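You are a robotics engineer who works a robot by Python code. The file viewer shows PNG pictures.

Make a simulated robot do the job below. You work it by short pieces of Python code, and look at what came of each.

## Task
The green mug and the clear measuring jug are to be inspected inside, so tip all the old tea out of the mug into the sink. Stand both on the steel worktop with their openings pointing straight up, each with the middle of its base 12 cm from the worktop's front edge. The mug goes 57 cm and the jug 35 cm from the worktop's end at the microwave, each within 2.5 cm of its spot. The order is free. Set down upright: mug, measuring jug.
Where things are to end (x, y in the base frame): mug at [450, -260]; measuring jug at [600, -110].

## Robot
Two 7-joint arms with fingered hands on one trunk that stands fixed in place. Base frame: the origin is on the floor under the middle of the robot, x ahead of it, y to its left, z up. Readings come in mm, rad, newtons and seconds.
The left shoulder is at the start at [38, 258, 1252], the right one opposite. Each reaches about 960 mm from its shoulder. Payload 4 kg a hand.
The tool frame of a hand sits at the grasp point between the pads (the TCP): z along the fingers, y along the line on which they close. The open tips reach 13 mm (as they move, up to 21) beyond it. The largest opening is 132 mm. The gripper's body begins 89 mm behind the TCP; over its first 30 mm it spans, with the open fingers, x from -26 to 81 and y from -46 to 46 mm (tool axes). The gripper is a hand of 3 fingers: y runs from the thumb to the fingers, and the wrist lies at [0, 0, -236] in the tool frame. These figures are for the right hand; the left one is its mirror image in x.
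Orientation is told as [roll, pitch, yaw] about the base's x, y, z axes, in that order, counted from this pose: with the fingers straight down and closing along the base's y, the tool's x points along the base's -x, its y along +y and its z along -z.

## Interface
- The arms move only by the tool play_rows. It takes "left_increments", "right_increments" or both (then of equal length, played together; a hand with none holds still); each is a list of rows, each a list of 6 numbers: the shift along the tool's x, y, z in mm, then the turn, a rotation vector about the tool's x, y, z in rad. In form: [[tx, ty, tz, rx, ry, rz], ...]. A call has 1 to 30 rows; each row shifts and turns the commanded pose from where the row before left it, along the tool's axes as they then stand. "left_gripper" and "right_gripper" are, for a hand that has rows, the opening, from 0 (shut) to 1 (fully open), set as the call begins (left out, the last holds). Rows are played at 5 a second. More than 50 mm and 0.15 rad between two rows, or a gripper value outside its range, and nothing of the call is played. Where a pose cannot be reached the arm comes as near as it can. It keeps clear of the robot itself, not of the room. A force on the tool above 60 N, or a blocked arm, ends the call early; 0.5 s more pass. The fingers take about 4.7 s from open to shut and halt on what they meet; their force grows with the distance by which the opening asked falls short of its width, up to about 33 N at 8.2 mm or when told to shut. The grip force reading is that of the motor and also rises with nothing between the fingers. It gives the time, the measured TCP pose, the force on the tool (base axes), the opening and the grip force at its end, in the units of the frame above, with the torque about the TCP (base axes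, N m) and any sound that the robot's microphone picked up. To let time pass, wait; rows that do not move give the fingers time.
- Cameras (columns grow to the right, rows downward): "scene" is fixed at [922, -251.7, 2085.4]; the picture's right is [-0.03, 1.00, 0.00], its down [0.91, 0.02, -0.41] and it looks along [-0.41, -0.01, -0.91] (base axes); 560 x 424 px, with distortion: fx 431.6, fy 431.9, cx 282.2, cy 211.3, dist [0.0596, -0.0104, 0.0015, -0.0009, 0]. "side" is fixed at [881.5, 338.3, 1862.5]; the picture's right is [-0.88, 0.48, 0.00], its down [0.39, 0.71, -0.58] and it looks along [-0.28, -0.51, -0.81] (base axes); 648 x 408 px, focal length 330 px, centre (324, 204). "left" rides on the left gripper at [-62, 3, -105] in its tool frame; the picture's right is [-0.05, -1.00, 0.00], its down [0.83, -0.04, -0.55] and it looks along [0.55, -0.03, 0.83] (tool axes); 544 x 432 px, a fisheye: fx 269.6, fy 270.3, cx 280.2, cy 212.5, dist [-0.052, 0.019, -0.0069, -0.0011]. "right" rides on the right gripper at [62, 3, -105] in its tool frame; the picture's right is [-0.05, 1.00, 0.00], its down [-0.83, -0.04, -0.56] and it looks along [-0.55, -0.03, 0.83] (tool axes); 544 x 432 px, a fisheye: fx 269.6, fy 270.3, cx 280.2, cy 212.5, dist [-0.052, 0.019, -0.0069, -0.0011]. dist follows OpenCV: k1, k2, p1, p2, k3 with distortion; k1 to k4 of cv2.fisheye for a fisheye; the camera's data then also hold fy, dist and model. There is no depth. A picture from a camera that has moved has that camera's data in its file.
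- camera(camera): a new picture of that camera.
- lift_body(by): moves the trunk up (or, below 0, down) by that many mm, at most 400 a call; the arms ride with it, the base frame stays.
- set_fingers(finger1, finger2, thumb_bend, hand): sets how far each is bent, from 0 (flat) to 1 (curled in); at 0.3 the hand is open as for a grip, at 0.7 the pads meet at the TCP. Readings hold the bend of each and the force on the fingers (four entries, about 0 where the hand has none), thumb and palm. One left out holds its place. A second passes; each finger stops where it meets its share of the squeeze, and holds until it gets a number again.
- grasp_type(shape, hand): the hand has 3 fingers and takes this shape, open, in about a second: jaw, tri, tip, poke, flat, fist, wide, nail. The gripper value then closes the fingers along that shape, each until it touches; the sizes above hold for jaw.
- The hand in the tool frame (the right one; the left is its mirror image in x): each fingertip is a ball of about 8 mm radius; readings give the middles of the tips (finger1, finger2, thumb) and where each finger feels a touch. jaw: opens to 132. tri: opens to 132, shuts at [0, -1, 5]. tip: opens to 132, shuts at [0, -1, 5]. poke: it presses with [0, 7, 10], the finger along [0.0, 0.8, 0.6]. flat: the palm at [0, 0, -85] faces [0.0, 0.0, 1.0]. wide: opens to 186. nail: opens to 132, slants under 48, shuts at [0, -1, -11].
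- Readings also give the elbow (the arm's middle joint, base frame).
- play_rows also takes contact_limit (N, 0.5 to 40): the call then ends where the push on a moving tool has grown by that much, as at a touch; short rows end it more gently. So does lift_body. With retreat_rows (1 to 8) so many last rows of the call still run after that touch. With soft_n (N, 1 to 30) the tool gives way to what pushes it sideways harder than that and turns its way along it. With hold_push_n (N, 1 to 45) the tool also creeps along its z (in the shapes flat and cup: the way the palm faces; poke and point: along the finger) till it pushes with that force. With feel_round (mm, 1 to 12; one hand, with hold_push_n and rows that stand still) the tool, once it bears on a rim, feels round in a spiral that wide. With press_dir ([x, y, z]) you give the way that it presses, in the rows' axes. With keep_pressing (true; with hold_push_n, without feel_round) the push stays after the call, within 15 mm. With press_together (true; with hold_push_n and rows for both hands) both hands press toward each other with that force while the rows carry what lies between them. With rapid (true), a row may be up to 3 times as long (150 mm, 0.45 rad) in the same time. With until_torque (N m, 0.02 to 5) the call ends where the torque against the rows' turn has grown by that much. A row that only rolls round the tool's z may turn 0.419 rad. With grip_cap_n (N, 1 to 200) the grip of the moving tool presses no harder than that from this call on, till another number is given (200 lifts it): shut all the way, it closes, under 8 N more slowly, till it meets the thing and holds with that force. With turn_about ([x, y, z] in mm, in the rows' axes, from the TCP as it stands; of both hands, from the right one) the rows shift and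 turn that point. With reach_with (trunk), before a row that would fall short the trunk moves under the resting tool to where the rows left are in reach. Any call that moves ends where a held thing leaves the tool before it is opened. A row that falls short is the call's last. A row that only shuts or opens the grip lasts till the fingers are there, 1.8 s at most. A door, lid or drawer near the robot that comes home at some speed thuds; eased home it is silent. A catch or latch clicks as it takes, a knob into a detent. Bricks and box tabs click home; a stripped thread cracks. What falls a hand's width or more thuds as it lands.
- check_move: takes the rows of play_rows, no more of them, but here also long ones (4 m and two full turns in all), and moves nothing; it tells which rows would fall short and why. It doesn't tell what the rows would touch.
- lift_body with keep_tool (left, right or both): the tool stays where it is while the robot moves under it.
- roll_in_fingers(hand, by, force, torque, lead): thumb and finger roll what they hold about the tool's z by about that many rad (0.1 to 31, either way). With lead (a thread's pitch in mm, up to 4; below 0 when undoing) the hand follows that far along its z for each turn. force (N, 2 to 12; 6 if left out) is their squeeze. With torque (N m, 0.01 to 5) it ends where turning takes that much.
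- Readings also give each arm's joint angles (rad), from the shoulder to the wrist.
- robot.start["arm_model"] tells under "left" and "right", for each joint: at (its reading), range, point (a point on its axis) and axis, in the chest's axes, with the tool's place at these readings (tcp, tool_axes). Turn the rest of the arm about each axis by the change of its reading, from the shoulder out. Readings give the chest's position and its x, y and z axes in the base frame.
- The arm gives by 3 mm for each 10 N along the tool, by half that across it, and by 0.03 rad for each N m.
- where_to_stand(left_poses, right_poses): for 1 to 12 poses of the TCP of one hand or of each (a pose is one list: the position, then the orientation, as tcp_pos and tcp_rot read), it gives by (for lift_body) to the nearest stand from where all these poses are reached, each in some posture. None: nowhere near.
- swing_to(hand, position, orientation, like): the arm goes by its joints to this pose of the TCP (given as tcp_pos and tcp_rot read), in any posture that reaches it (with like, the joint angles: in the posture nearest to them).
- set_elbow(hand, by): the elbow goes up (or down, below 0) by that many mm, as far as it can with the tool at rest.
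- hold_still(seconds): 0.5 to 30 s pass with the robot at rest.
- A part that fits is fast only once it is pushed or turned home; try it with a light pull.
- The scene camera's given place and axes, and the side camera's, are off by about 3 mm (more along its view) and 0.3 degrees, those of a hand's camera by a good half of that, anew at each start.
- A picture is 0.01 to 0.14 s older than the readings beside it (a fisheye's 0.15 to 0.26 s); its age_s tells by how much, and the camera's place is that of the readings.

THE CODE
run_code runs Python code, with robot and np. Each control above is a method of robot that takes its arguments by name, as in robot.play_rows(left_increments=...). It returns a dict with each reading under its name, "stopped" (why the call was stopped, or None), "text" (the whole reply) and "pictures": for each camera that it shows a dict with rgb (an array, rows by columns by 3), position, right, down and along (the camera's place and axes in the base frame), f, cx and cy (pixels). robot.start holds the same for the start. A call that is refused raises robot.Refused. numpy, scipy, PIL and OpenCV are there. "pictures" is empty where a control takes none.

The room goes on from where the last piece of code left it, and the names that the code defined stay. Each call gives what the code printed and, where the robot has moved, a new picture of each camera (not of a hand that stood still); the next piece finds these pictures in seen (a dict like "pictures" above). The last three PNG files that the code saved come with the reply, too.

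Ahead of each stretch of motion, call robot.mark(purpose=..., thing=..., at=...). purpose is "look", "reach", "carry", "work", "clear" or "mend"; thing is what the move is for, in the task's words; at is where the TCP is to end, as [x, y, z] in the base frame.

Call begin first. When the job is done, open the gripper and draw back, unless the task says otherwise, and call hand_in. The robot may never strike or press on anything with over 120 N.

Request:
begin()

```text
The code runs in /workdir/runs/start0.
time_s: 0.0
left_tcp_pos: [408.7, -70.3, 1224.9]
left_tcp_rot: [0.003, 0.001, 0.0]
left_contact_force: [-0.7, 0.1, 0.9]
left_torque: [-0.02, 0.03, -0.03]
left_finger_gap: 131.9
left_finger_force: 0.0
left_shape: jaw
left_bend: [0.3, 0.3, 0.3]
left_finger forces: [0.1, 0.0, 0.0, 0.1, 0.1, 0.1]
left_fingertips: [[-11.4, 74.0, 5.6], [11.6, 73.8, 4.7], [0.0, -74.2, 3.8]]
left_joint angles: [1.85, 0.15, -1.255, 1.461, -1.407, 1.927, -0.199]
left_elbow: [371.8, 281.0, 1328.1]
right_tcp_pos: [357.9, -547.4, 1246.9]
right_tcp_rot: [0.001, 0.002, 0.001]
right_contact_force: [-0.2, -0.4, -1.1]
right_torque: [-0.02, 0.0, -0.01]
right_finger_gap: 131.8
right_finger_force: 0.0
right_shape: jaw
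right_bend: [0.3, 0.3, 0.3]
right_finger forces: [0.0, 0.0, 0.1, 0.0, 0.1, 0.1]
right_fingertips: [[11.9, 73.4, 5.8], [-12.2, 73.9, 5.2], [-0.5, -74.9, 3.6]]
right_joint angles: [0.592, 2.061, -0.298, 1.672, -1.114, 1.765, 1.52]
right_elbow: [-8.5, -560.9, 1400.4]
trunk travel left (down, up): [-282.0, 180.0]
chest position: [2.7, -3.0, 1254.7]
chest axes: [[0.9962, 0.0, -0.0872], [0.0002, 1.0, 0.0023], [0.0872, -0.0023, 0.9962]]
at 0 s; pictures: scene, right, left, side
```

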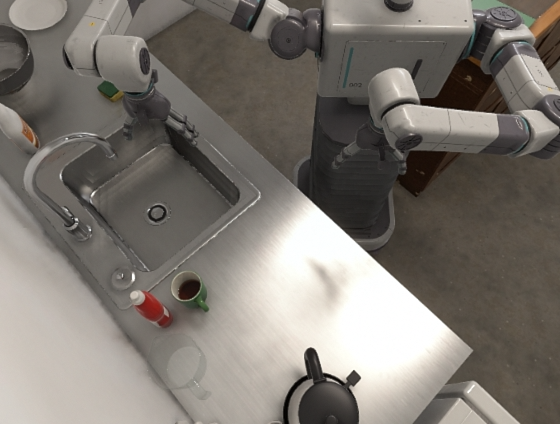

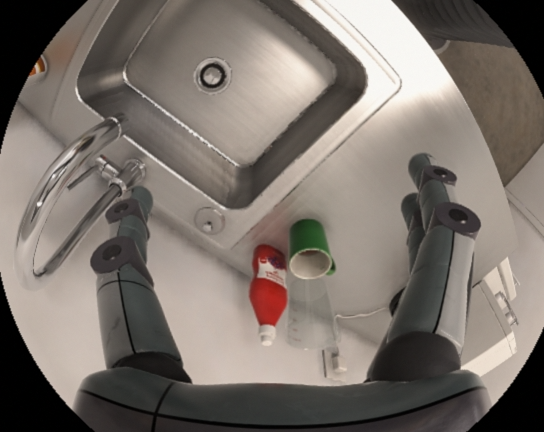

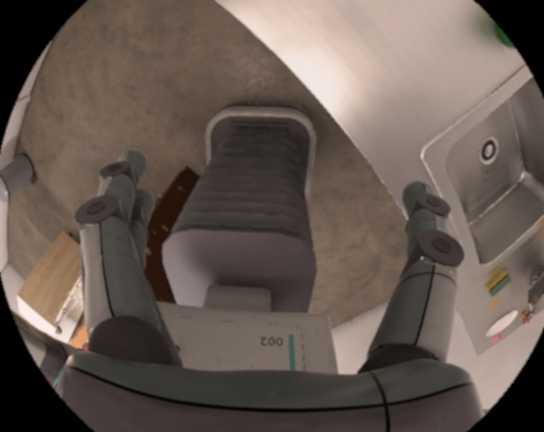

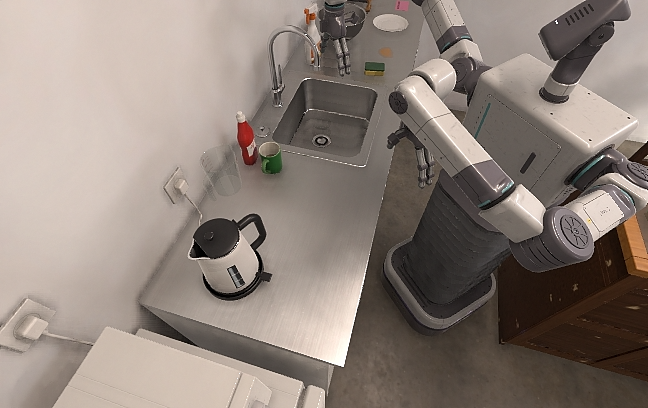

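```python
import cv2, json
from PIL import Image
S=robot.start
print(S.keys())
for k,v in S['pictures'].items():
    print(k,{a:(b if a!='rgb' else b.shape) for a,b in v.items()})
print(S['arm_model'])
def crop(p,box,name,s=5):
    im=Image.fromarray(p['rgb']).crop(box); im=im.resize((im.width*s,im.height*s),Image.BICUBIC); im.save(name)
P=S['pictures']
crop(P['scene'],(100,250,260,424),'a.png',6)
crop(P['side'],(180,95,320,215),'b.png',7)
crop(P['right'],(220,190,380,380),'c.png',6)
```

```text
dict_keys(['stopped', 'text', 'time_s', 'left_tcp_pos', 'left_tcp_rot', 'left_contact_force', 'left_torque', 'left_finger_gap', 'left_finger_force', 'left_shape', 'left_bend', 'left_finger forces', 'left_fingertips', 'left_joint angles', 'left_elbow', 'right_tcp_pos', 'right_tcp_rot', 'right_contact_force', 'right_torque', 'right_finger_gap', 'right_finger_force', 'right_shape', 'right_bend', 'right_finger forces', 'right_fingertips', 'right_joint angles', 'right_elbow', 'trunk travel left (down, up)', 'chest position', 'chest axes', 'pictures', 'arm_model'])
scene {'position': array([ 922. , -251.7, 2085.4]), 'right': array([-0.0267,  0.9996,  0.    ]), 'down': array([ 0.9104,  0.0243, -0.413 ]), 'along': array([-0.4129, -0.011 , -0.9107]), 'f': 431.6, 'cx': 282.2, 'cy': 211.3, 'fy': 431.9, 'dist': array([ 0.0596, -0.0104,  0.0015, -0.0009,  0.    ]), 'model': 'radial', 'age_s': 0.116, 'rgb': (424, 560, 3)}
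right {'position': array([ 297.6, -542.6, 1351.1]), 'right': array([5.260e-02, 9.986e-01, 6.000e-04]), 'down': array([ 0.8319, -0.0442,  0.5531]), 'along': array([ 0.5524, -0.0285, -0.8331]), 'f': 269.6, 'cx': 280.2, 'cy': 212.5, 'fy': 270.3, 'dist': array([-0.052 ,  0.019 , -0.0069, -0.0011]), 'model': 'fisheye', 'age_s': 0.221, 'rgb': (432, 544, 3)}
left {'position': array([ 471.4,  -67.9, 1327.5]), 'right': array([ 0.0498, -0.9988, -0.0015]), 'down': array([-0.8296, -0.0422,  0.5567]), 'along': array([-0.556 , -0.0265, -0.8308]), 'f': 269.6, 'cx': 280.2, 'cy': 212.5, 'fy': 270.3, 'dist': array([-0.052 ,  0.019 , -0.0069, -0.0011]), 'model': 'fisheye', 'age_s': 0.201, 'rgb': (432, 544, 3)}
side {'position': array([ 881.5,  338.3, 1862.5]), 'right': array([-0.8757,  0.4828,  0.    ]), 'down': array([ 0.3928,  0.7124, -0.5816]), 'along': array([-0.2808, -0.5093, -0.8135]), 'f': 329.7, 'cx': 324.0, 'cy': 204.0, 'age_s': 0.121, 'rgb': (408, 648, 3)}
{'left': {'at': [1.84987, 0.1501, -1.25542, 1.46171, -1.40761, 1.92737, -0.19932], 'range': [[-1.15192, 2.96706], [-0.40143, 2.56563], [-2.56563, 2.56563], [0.03491, 2.51327], [-2.86234, 2.86234], [-2.00713, 2.00713], [-3.00197, 3.00197]], 'point': [[36.6, 187.5, 0.3], [36.6, 261.0, 0.1], [133.4, 276.3, 28.1], [360.8, 282.3, 104.0], [408.6, 181.0, 155.2], [383.8, -64.2, 242.6], [388.7, -64.4, 187.9]], 'axis': [[-0.0002, -1.0, 0.0023], [-0.278, 0.0022, 0.9606], [-0.9498, -0.1499, -0.2745], [0.3088, -0.3087, -0.8996], [-0.1532, 0.9174, -0.3674], [0.9764, 0.1978, 0.0866], [-0.089, 0.0035, 0.996]], 'slides': [False, False, False, False, False, False, False], 'tcp': [404.9, -65.0, 7.2], 'tool_axes': [[-0.996, 0.0002, -0.089], [0.0006, 1.0, -0.0034], [0.089, -0.0035, -0.996]]}, 'right': {'at': [0.59079, 2.06088, -0.29828, 1.67168, -1.11422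, 1.7647, 1.52088], 'range': [[-1.15192, 2.96706], [-0.40143, 2.56563], [-2.56563, 2.56563], [0.03491, 2.51327], [-2.86234, 2.86234], [-2.00713, 2.00713], [-3.00197, 3.00197]], 'point': [[36.5, -181.8, 1.1], [36.5, -255.3, 1.3], [9.7, -345.1, 41.2], [-23.4, -559.0, 144.5], [85.6, -592.8, 191.1], [331.7, -540.0, 261.8], [336.6, -540.2, 207.0]], 'axis': [[-0.0002, -1.0, 0.0023], [-0.829, -0.0011, -0.5593], [-0.2634, -0.8814, 0.3922], [-0.228, 0.4519, 0.8624], [0.9591, -0.0484, 0.2789], [0.0501, 0.9987, 0.001], [0.0886, -0.0034, -0.9961]], 'slides': [False, False, False, False, False, False, False], 'tcp': [352.7, -540.8, 26.4], 'tool_axes': [[-0.9961, 0.0001, -0.0886], [0.0004, 1.0, -0.0034], [0.0886, -0.0034, -0.9961]]}}
at 0 s; pictures: a.png, b.png, c.png
```

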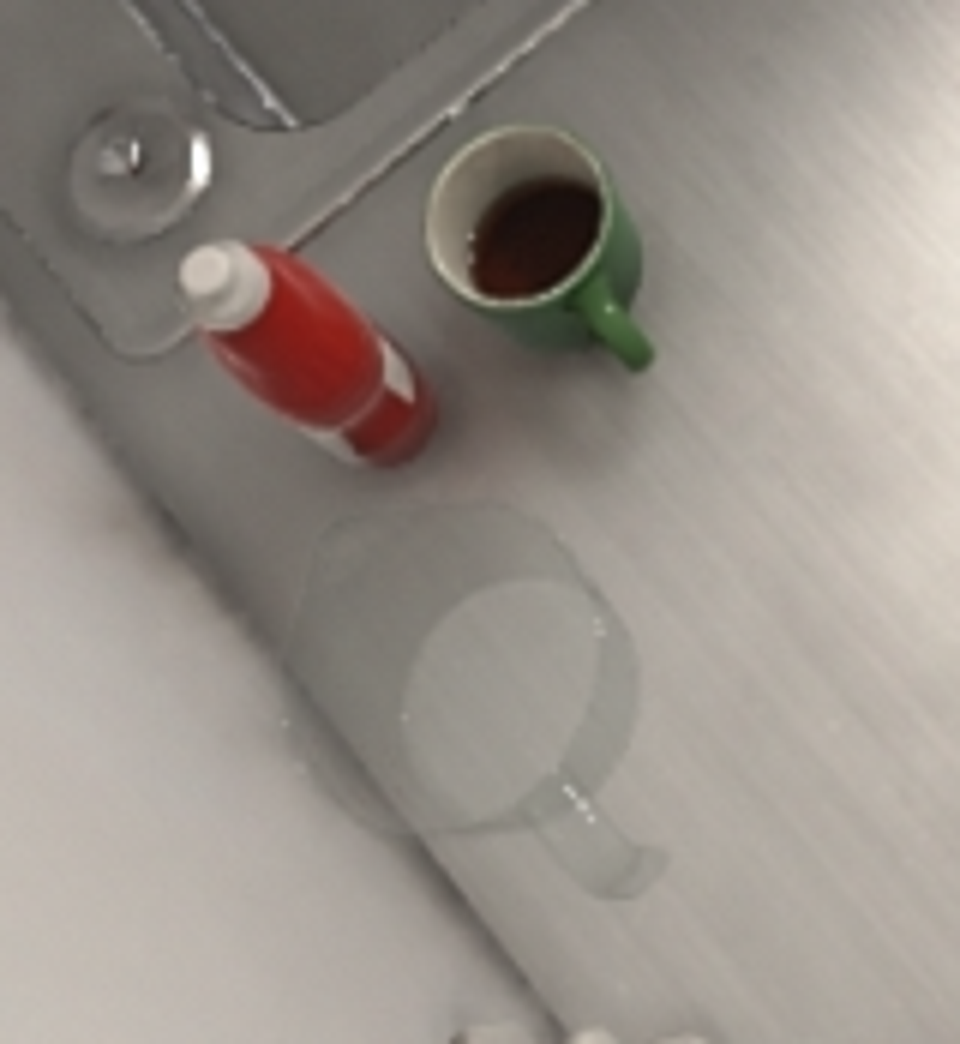

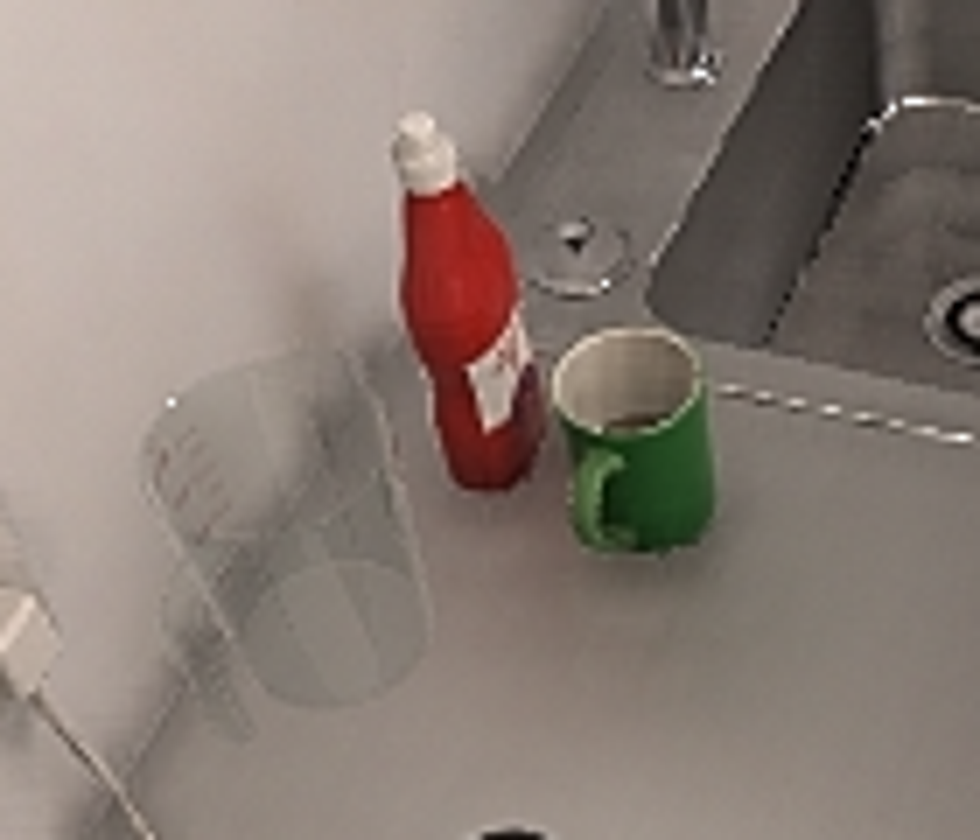

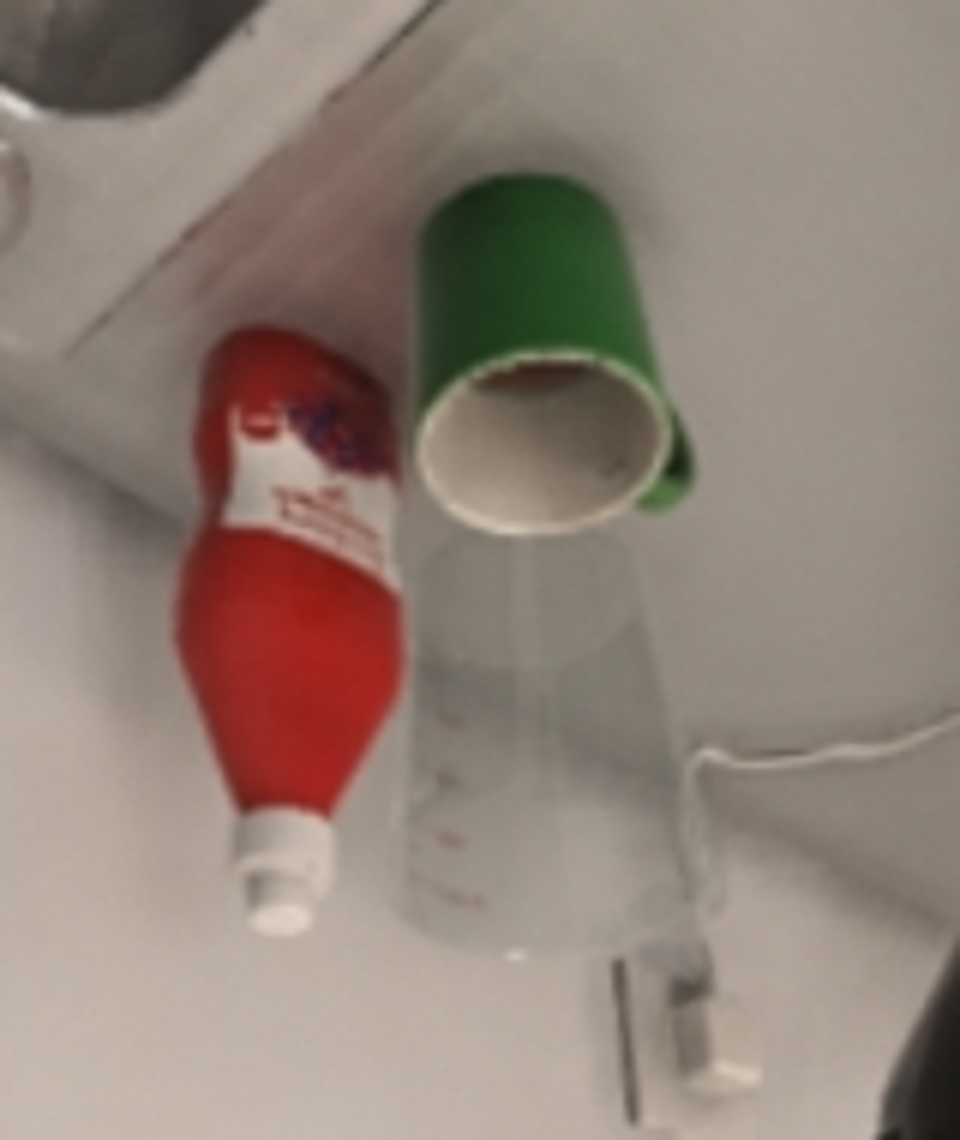

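```python
from scipy.spatial.transform import Rotation as Rot
from scipy.optimize import least_squares
np.set_printoptions(precision=2,suppress=True,linewidth=160)
def K(p): return np.array([[p['f'],0,p['cx']],[0,p.get('fy',p['f']),p['cy']],[0,0,1.]])
def CM(p): return np.array([p['right'],p['down'],p['along']])
def ray(p,u,v):
    pt=np.array([[[u,v]]],float)
    if p.get('model')=='fisheye': n=cv2.fisheye.undistortPoints(pt,K(p),np.array(p['dist']))[0,0]
    elif 'dist' in p: n=cv2.undistortPoints(pt,K(p),np.array(p['dist']))[0,0]
    else: n=np.array([(u-p['cx'])/p['f'],(v-p['cy'])/p['f']])
    d=CM(p).T@np.array([n[0],n[1],1]); return np.array(p['position'],float),d/np.linalg.norm(d)
def proj(p,X):
    X=np.atleast_2d(X).astype(float); c=(X-p['position'])@CM(p).T
    if p.get('model')=='fisheye':
        r=np.hypot(c[:,0],c[:,1]); th=np.arctan2(r,c[:,2]); k=p['dist']
        td=th*(1+k[0]*th**2+k[1]*th**4+k[2]*th**6+k[3]*th**8)
        return np.c_[p['cx']+p['f']*td*c[:,0]/r,p['cy']+p['fy']*td*c[:,1]/r]
    d=np.array(p.get('dist',np.zeros(5)),float)
    return cv2.projectPoints(c,np.zeros(3),np.zeros(3),K(p),d)[0][:,0]
def tri(*obs):
    A=np.zeros((3,3));b=np.zeros(3);rs=[ray(*o) for o in obs]
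    for o,d in rs:
        M=np.eye(3)-np.outer(d,d);A+=M;b+=M@o
    X=np.linalg.solve(A,b)
    return X,[round(float(np.linalg.norm(np.cross(X-o,d))),1) for o,d in rs]
def onz(p,u,v,z):
    o,d=ray(p,u,v); return o+d*(z-o[2])/d[2]
sc,sd,rc,lc=P['scene'],P['side'],P['right'],P['left']
A=lambda x,y:(sc,100+(x+.5)/6-.5,250+(y+.5)/6-.5)
B=lambda x,y:(sd,180+(x+.5)/7-.5,95+(y+.5)/7-.5)
C=lambda x,y:(rc,220+(x+.5)/6-.5,190+(y+.5)/6-.5)
print('mug rim',tri(A(518,216),B(627,382),C(543,443)))
print('bottle top',tri(A(205,268),B(415,125),C(280,915)))
print('jug base',tri(A(520,700),B(338,634),C(528,595)))
print('corner',tri((sc,472,350),(sd,344,366)))
print('drain',tri((sc,157,213),(sd,321,140),(rc,212,75),(lc,488,150)))
print('knob',tri(A(122,155),B(574,232),(rc,208,225)))
for n in ['scene','side']:
    im=Image.fromarray(P[n]['rgb']); im.resize((im.width*2+im.width//2,im.height*2+im.height//2),Image.BICUBIC).save(n+'_big.png')
```

```text
mug rim (array([ 642.78, -506.01, 1003.89]), [3.1, 3.0, 1.6])
bottle top (array([ 698.86, -587.04, 1133.41]), [1.8, 3.0, 1.9])
jug base (array([ 825.21, -500.57,  910.94]), [3.8, 3.4, 1.6])
corner (array([765.09, 227.45, 924.22]), [3.8, 3.8])
drain (array([ 326.29, -696.46,  738.1 ]), [3.3, 8.7, 1.5, 6.8])
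knob (array([ 600.31, -703.35,  933.13]), [2.4, 4.2, 3.3])
at 0 s; pictures: scene_big.png, side_big.png
```

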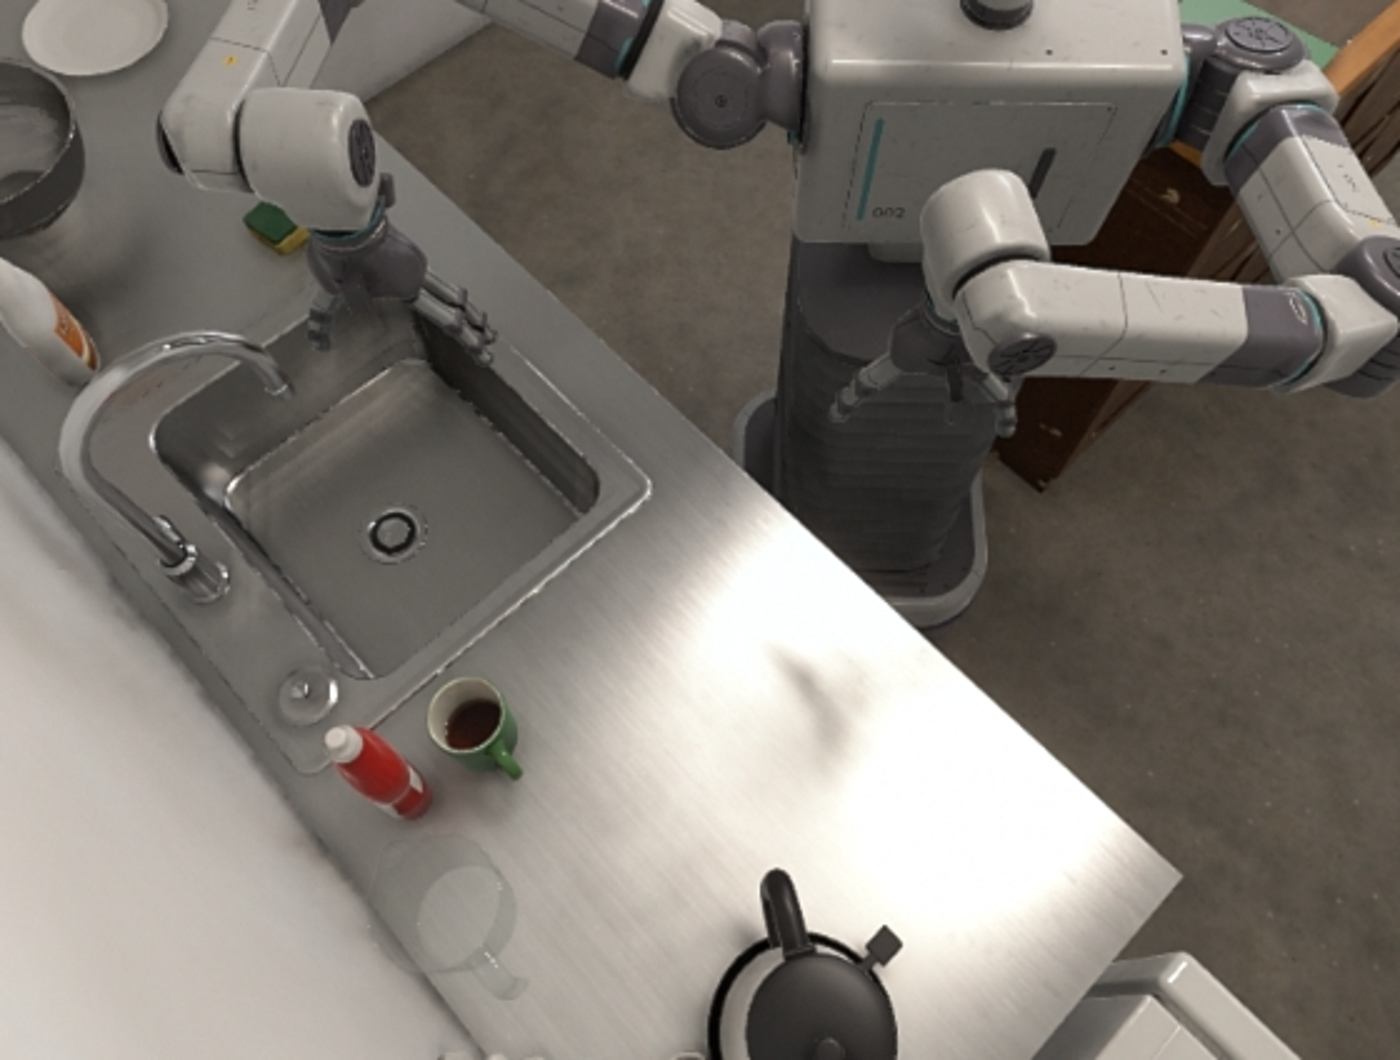

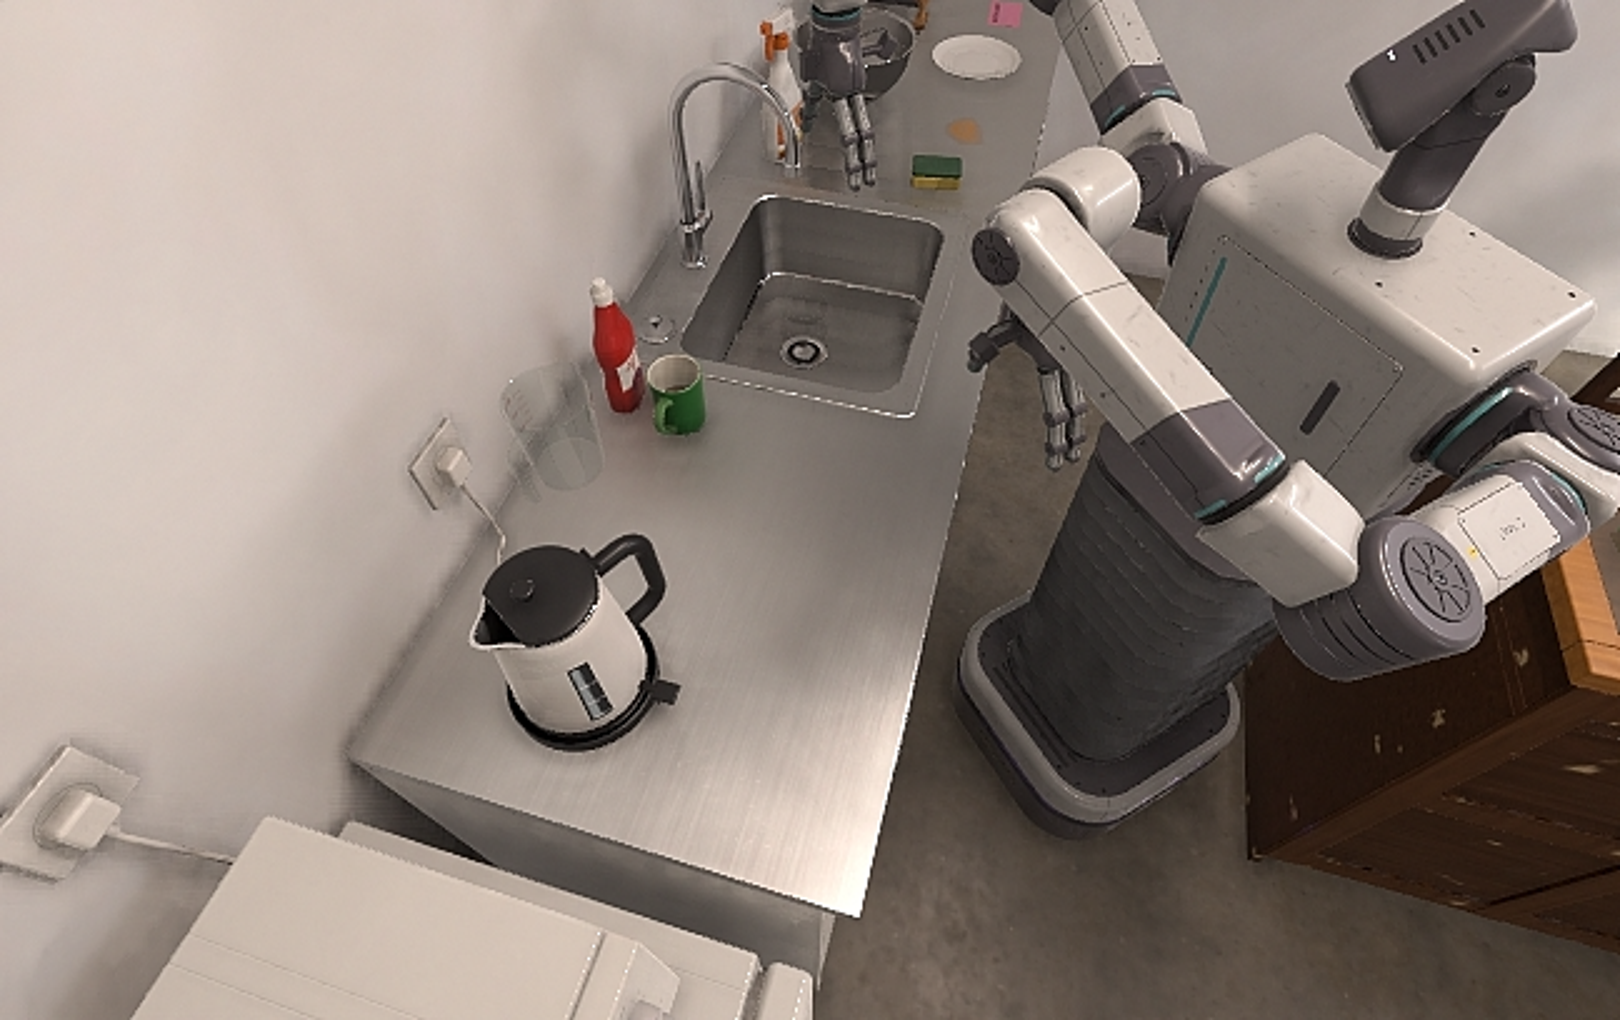

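```python
def avg(cam,n=8):
    ps=[robot.camera(camera=cam)['pictures'][cam] for _ in range(n)]
    p=dict(ps[-1]); p['rgbf']=np.mean([q['rgb'].astype(float) for q in ps],0); p['rgb']=p['rgbf'].round().astype(np.uint8); return p
sc,sd,rc=avg('scene',5),avg('side',5),avg('right',5)
def ortho(p,z,x0=0,x1=1250,y0=-1000,y1=300,s=0.9):
    xs=np.arange(x0,x1,1/s); ys=np.arange(y0,y1,1/s)
    X,Y=np.meshgrid(xs,ys,indexing='ij')
    uv=proj(p,np.c_[X.ravel(),Y.ravel(),np.full(X.size,z)]).reshape(X.shape+(2,)).astype(np.float32)
    im=cv2.remap(p['rgb'],uv[...,0],uv[...,1],cv2.INTER_CUBIC).copy()
    for x in range(int(np.ceil(x0/100)*100),x1,100):
        r=int((x-x0)*s); im[r,::4]=(0,0,255); cv2.putText(im,str(x),(2,r+12),0,.45,(255,255,0),1)
    for y in range(int(np.ceil(y0/100)*100),y1,100):
        c=int((y-y0)*s); im[::4,c]=(0,0,255); cv2.putText(im,str(y),(c+2,26),0,.45,(255,255,0),1)
    return im
Image.fromarray(ortho(sc,910)).save('o1.png'); Image.fromarray(ortho(sd,910)).save('o2.png'); Image.fromarray(ortho(rc,910)).save('o3.png')
```

```text
at 0 s; pictures: o1.png, o2.png, o3.png
```

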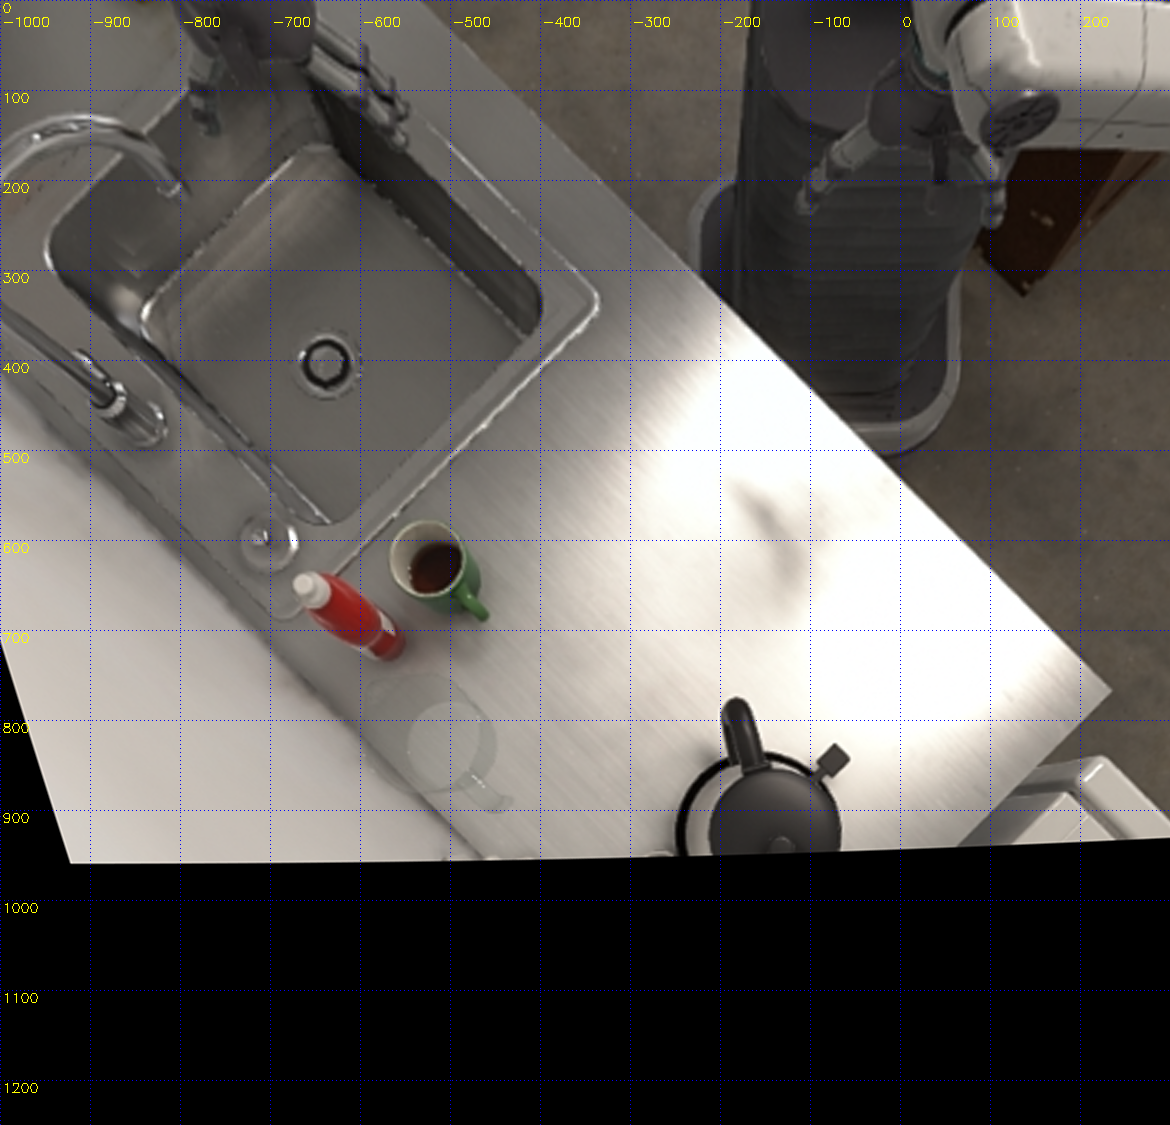

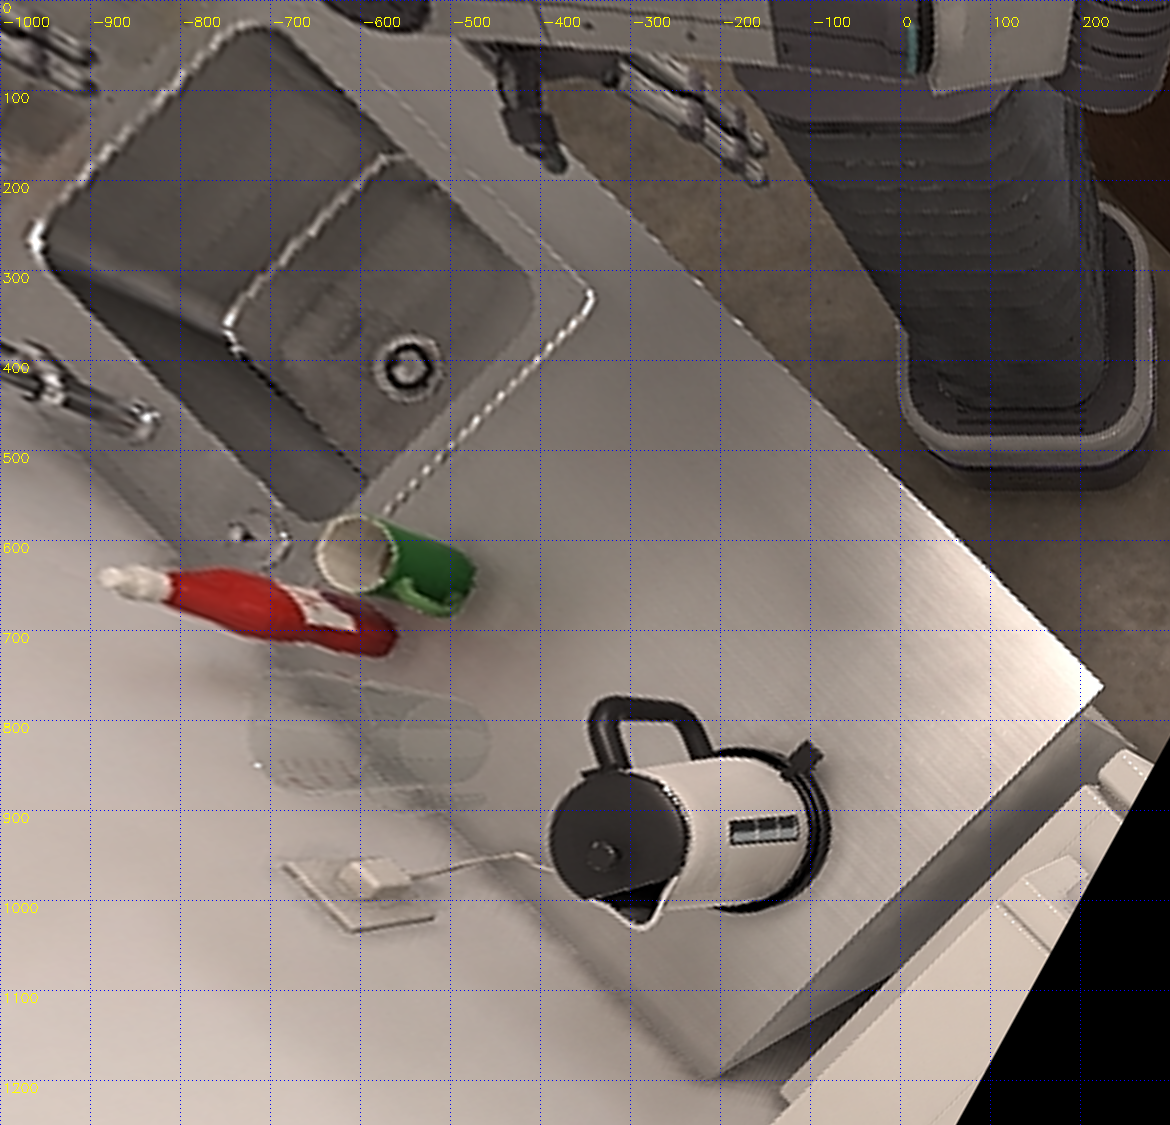

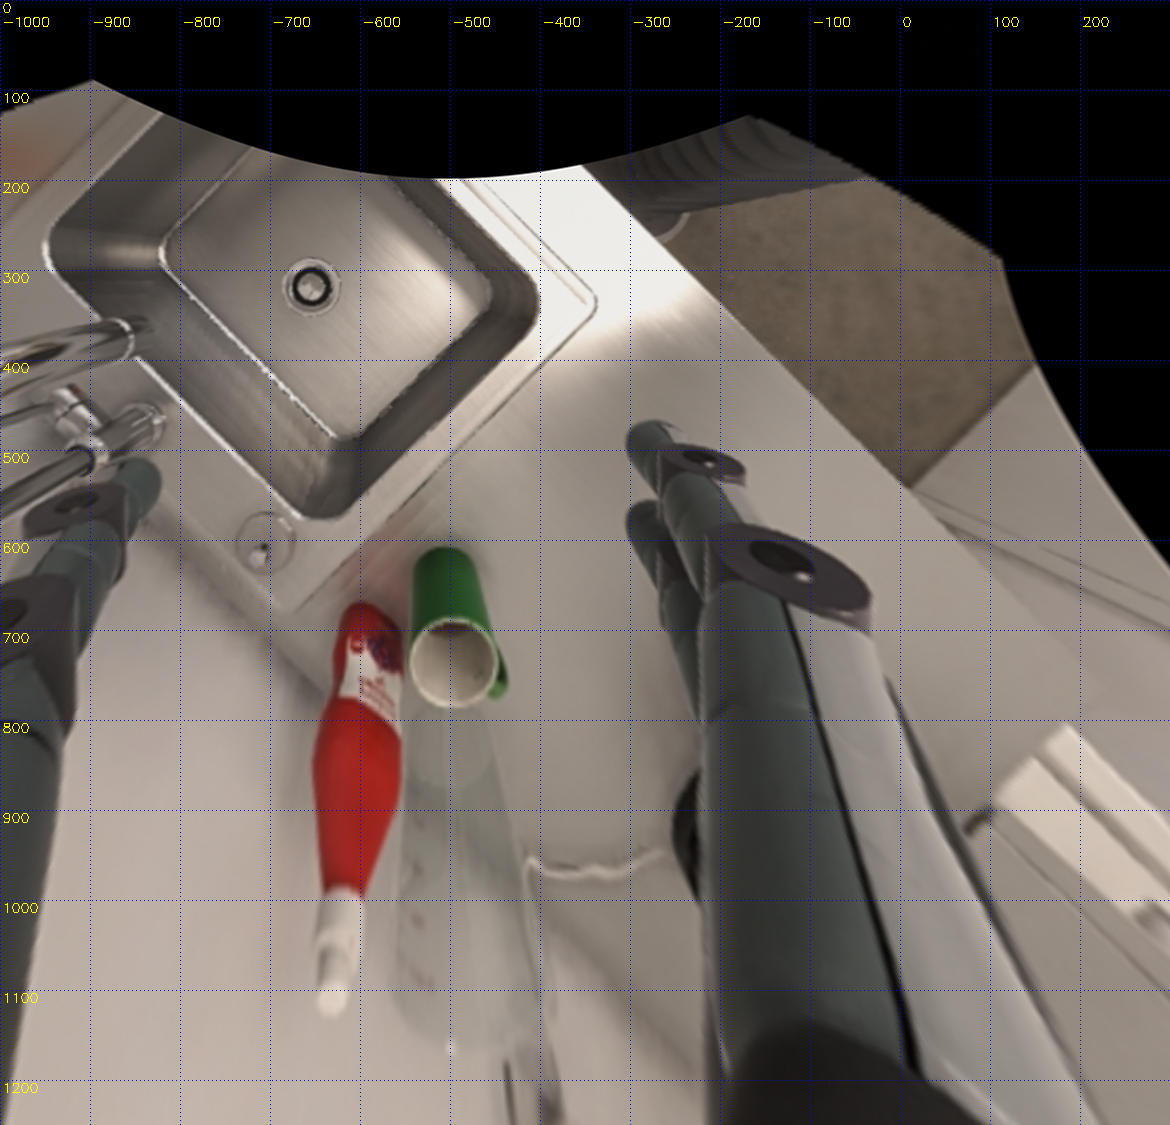

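```python
def view(p,box,s,curves=(),gain=None,name=None):
    x0,y0,x1,y1=box
    im=p.get('rgbf',p['rgb']).astype(np.float32)[y0:y1,x0:x1]
    if gain:
        bl=cv2.GaussianBlur(im,(0,0),6); im=np.clip(128+(im-bl)*gain+0.4*(bl-128),0,255)
    im=cv2.resize(im,None,fx=s,fy=s,interpolation=cv2.INTER_CUBIC).clip(0,255).astype(np.uint8).copy()
    for c in curves:
        uv=(proj(p,c)-[x0,y0]+.5)*s-.5
        for q in uv: cv2.circle(im,(int(round(q[0])),int(round(q[1]))),1,(255,0,255),-1)
    if name: Image.fromarray(im).save(name)
    return im
def circ(c,r,n=48,R=np.eye(3)):
    t=np.linspace(0,2*np.pi,n,endpoint=False); return np.array(c)+np.c_[r*np.cos(t),r*np.sin(t),0*t]@R.T
view(sc,(135,320,225,410),11,gain=5,name='a.png')
view(sd,(190,135,255,210),13,gain=5,name='b.png')
view(rc,(275,265,355,365),10,gain=5,name='c.png');
```

```text
at 0 s; pictures: a.png, b.png, c.png
```

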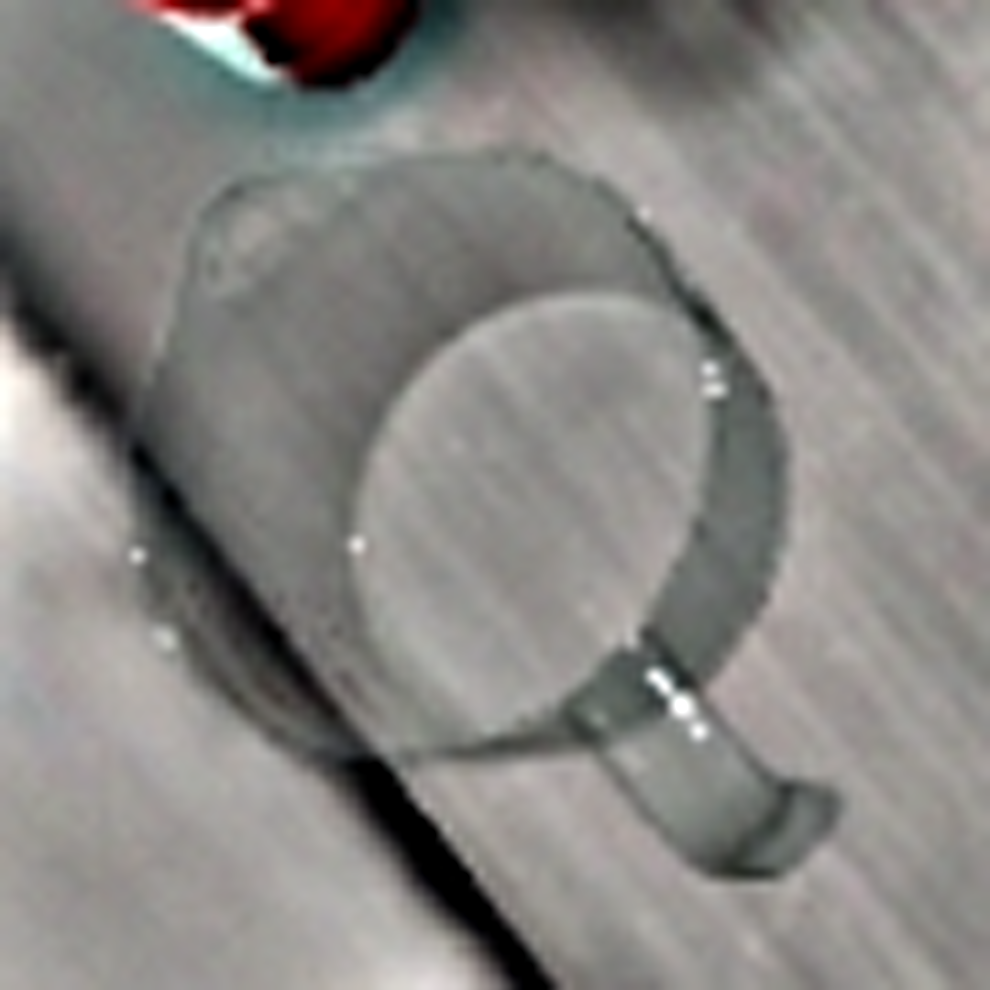

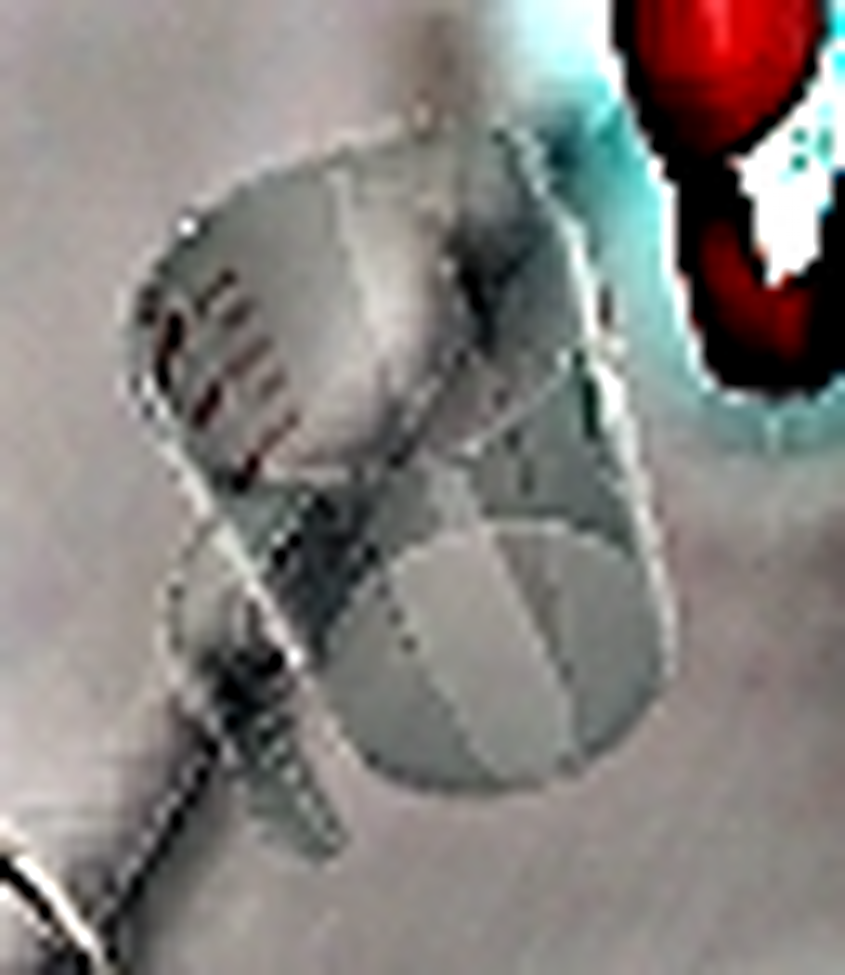

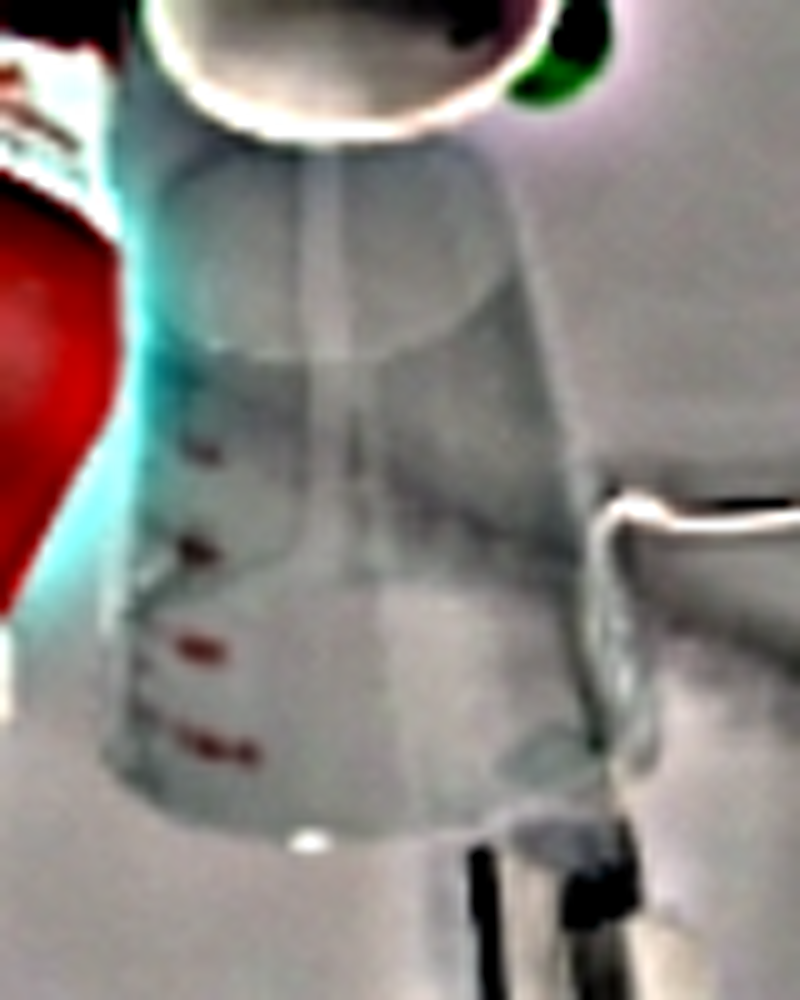

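```python
def mk(p,x0,y0,s): return lambda x,y:(p,x0+(x+.5)/s-.5,y0+(y+.5)/s-.5)
A2,B2,C2=mk(sc,135,320,11),mk(sd,190,135,13),mk(rc,275,265,10)
def fitc(obs,x0):
    def res(x): return [np.linalg.norm(onz(*o,x[2])[:2]-x[:2])-x[3] for o in obs]
    r=least_squares(res,x0); return r.x,np.std(r.fun)
rim=[A2(*q) for q in [(135,480),(140,560),(165,640),(260,735),(380,760),(480,745),(640,640),(715,480),(712,380),(640,230),(500,155)]]
rimb=[B2(*q) for q in [(125,340),(186,226),(300,160),(580,260),(570,365),(470,448),(340,475),(220,465)]]
rimc=[C2(*q) for q in [(105,760),(200,825),(310,843),(450,830),(600,740),(560,610),(430,580)]]
print('jug rim',fitc(rim+rimb+rimc,[825,-500,1050,60]),fitc(rim+rimc,[825,-500,1050,60]))
base=[A2(*q) for q in [(355,545),(380,410),(470,320),(590,290),(690,315),(780,430),(785,520),(740,640),(400,660)]]
baseb=[B2(*q) for q in [(325,650),(400,555),(520,520),(630,555),(670,660),(580,770),(470,797),(370,765)]]
basec=[C2(*q) for q in [(160,220),(200,335),(330,362),(450,330),(515,240),(480,160)]]
print('jug base',fitc(base+baseb+basec,[825,-500,910,50]),fitc(base+basec,[825,-500,910,50]))
print('handle bottom',tri(A2(815,795),B2(325,850),C2(610,530)))
print('handle top', onz(*A2(760,850),1045),onz(*A2(610,680),1055),'spout',onz(*A2(215,195),1062))
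view(sc,(160,262,220,322),16,name='a.png')
view(sd,(250,135,292,182),20,name='b.png')
view(rc,(280,212,345,285),14,name='c.png');
```

```text
jug rim (array([ 825.56, -502.2 , 1053.51,   58.92]), np.float64(2.5326818252007697)) (array([ 827.58, -500.48, 1051.58,   59.05]), np.float64(1.4971059038976378))
jug base (array([ 824.13, -499.77,  914.14,   48.43]), np.float64(2.663711058055996)) (array([ 826.89, -498.78,  909.82,   48.56]), np.float64(1.5143627205379064))
handle bottom (array([ 888.41, -427.  ,  959.1 ]), [1.1, 4.2, 3.9])
handle top [ 900.3  -424.23 1045.  ] [ 870.45 -455.85 1055.  ] spout [ 780.18 -547.15 1062.  ]
at 0 s; pictures: a.png, b.png, c.png
```

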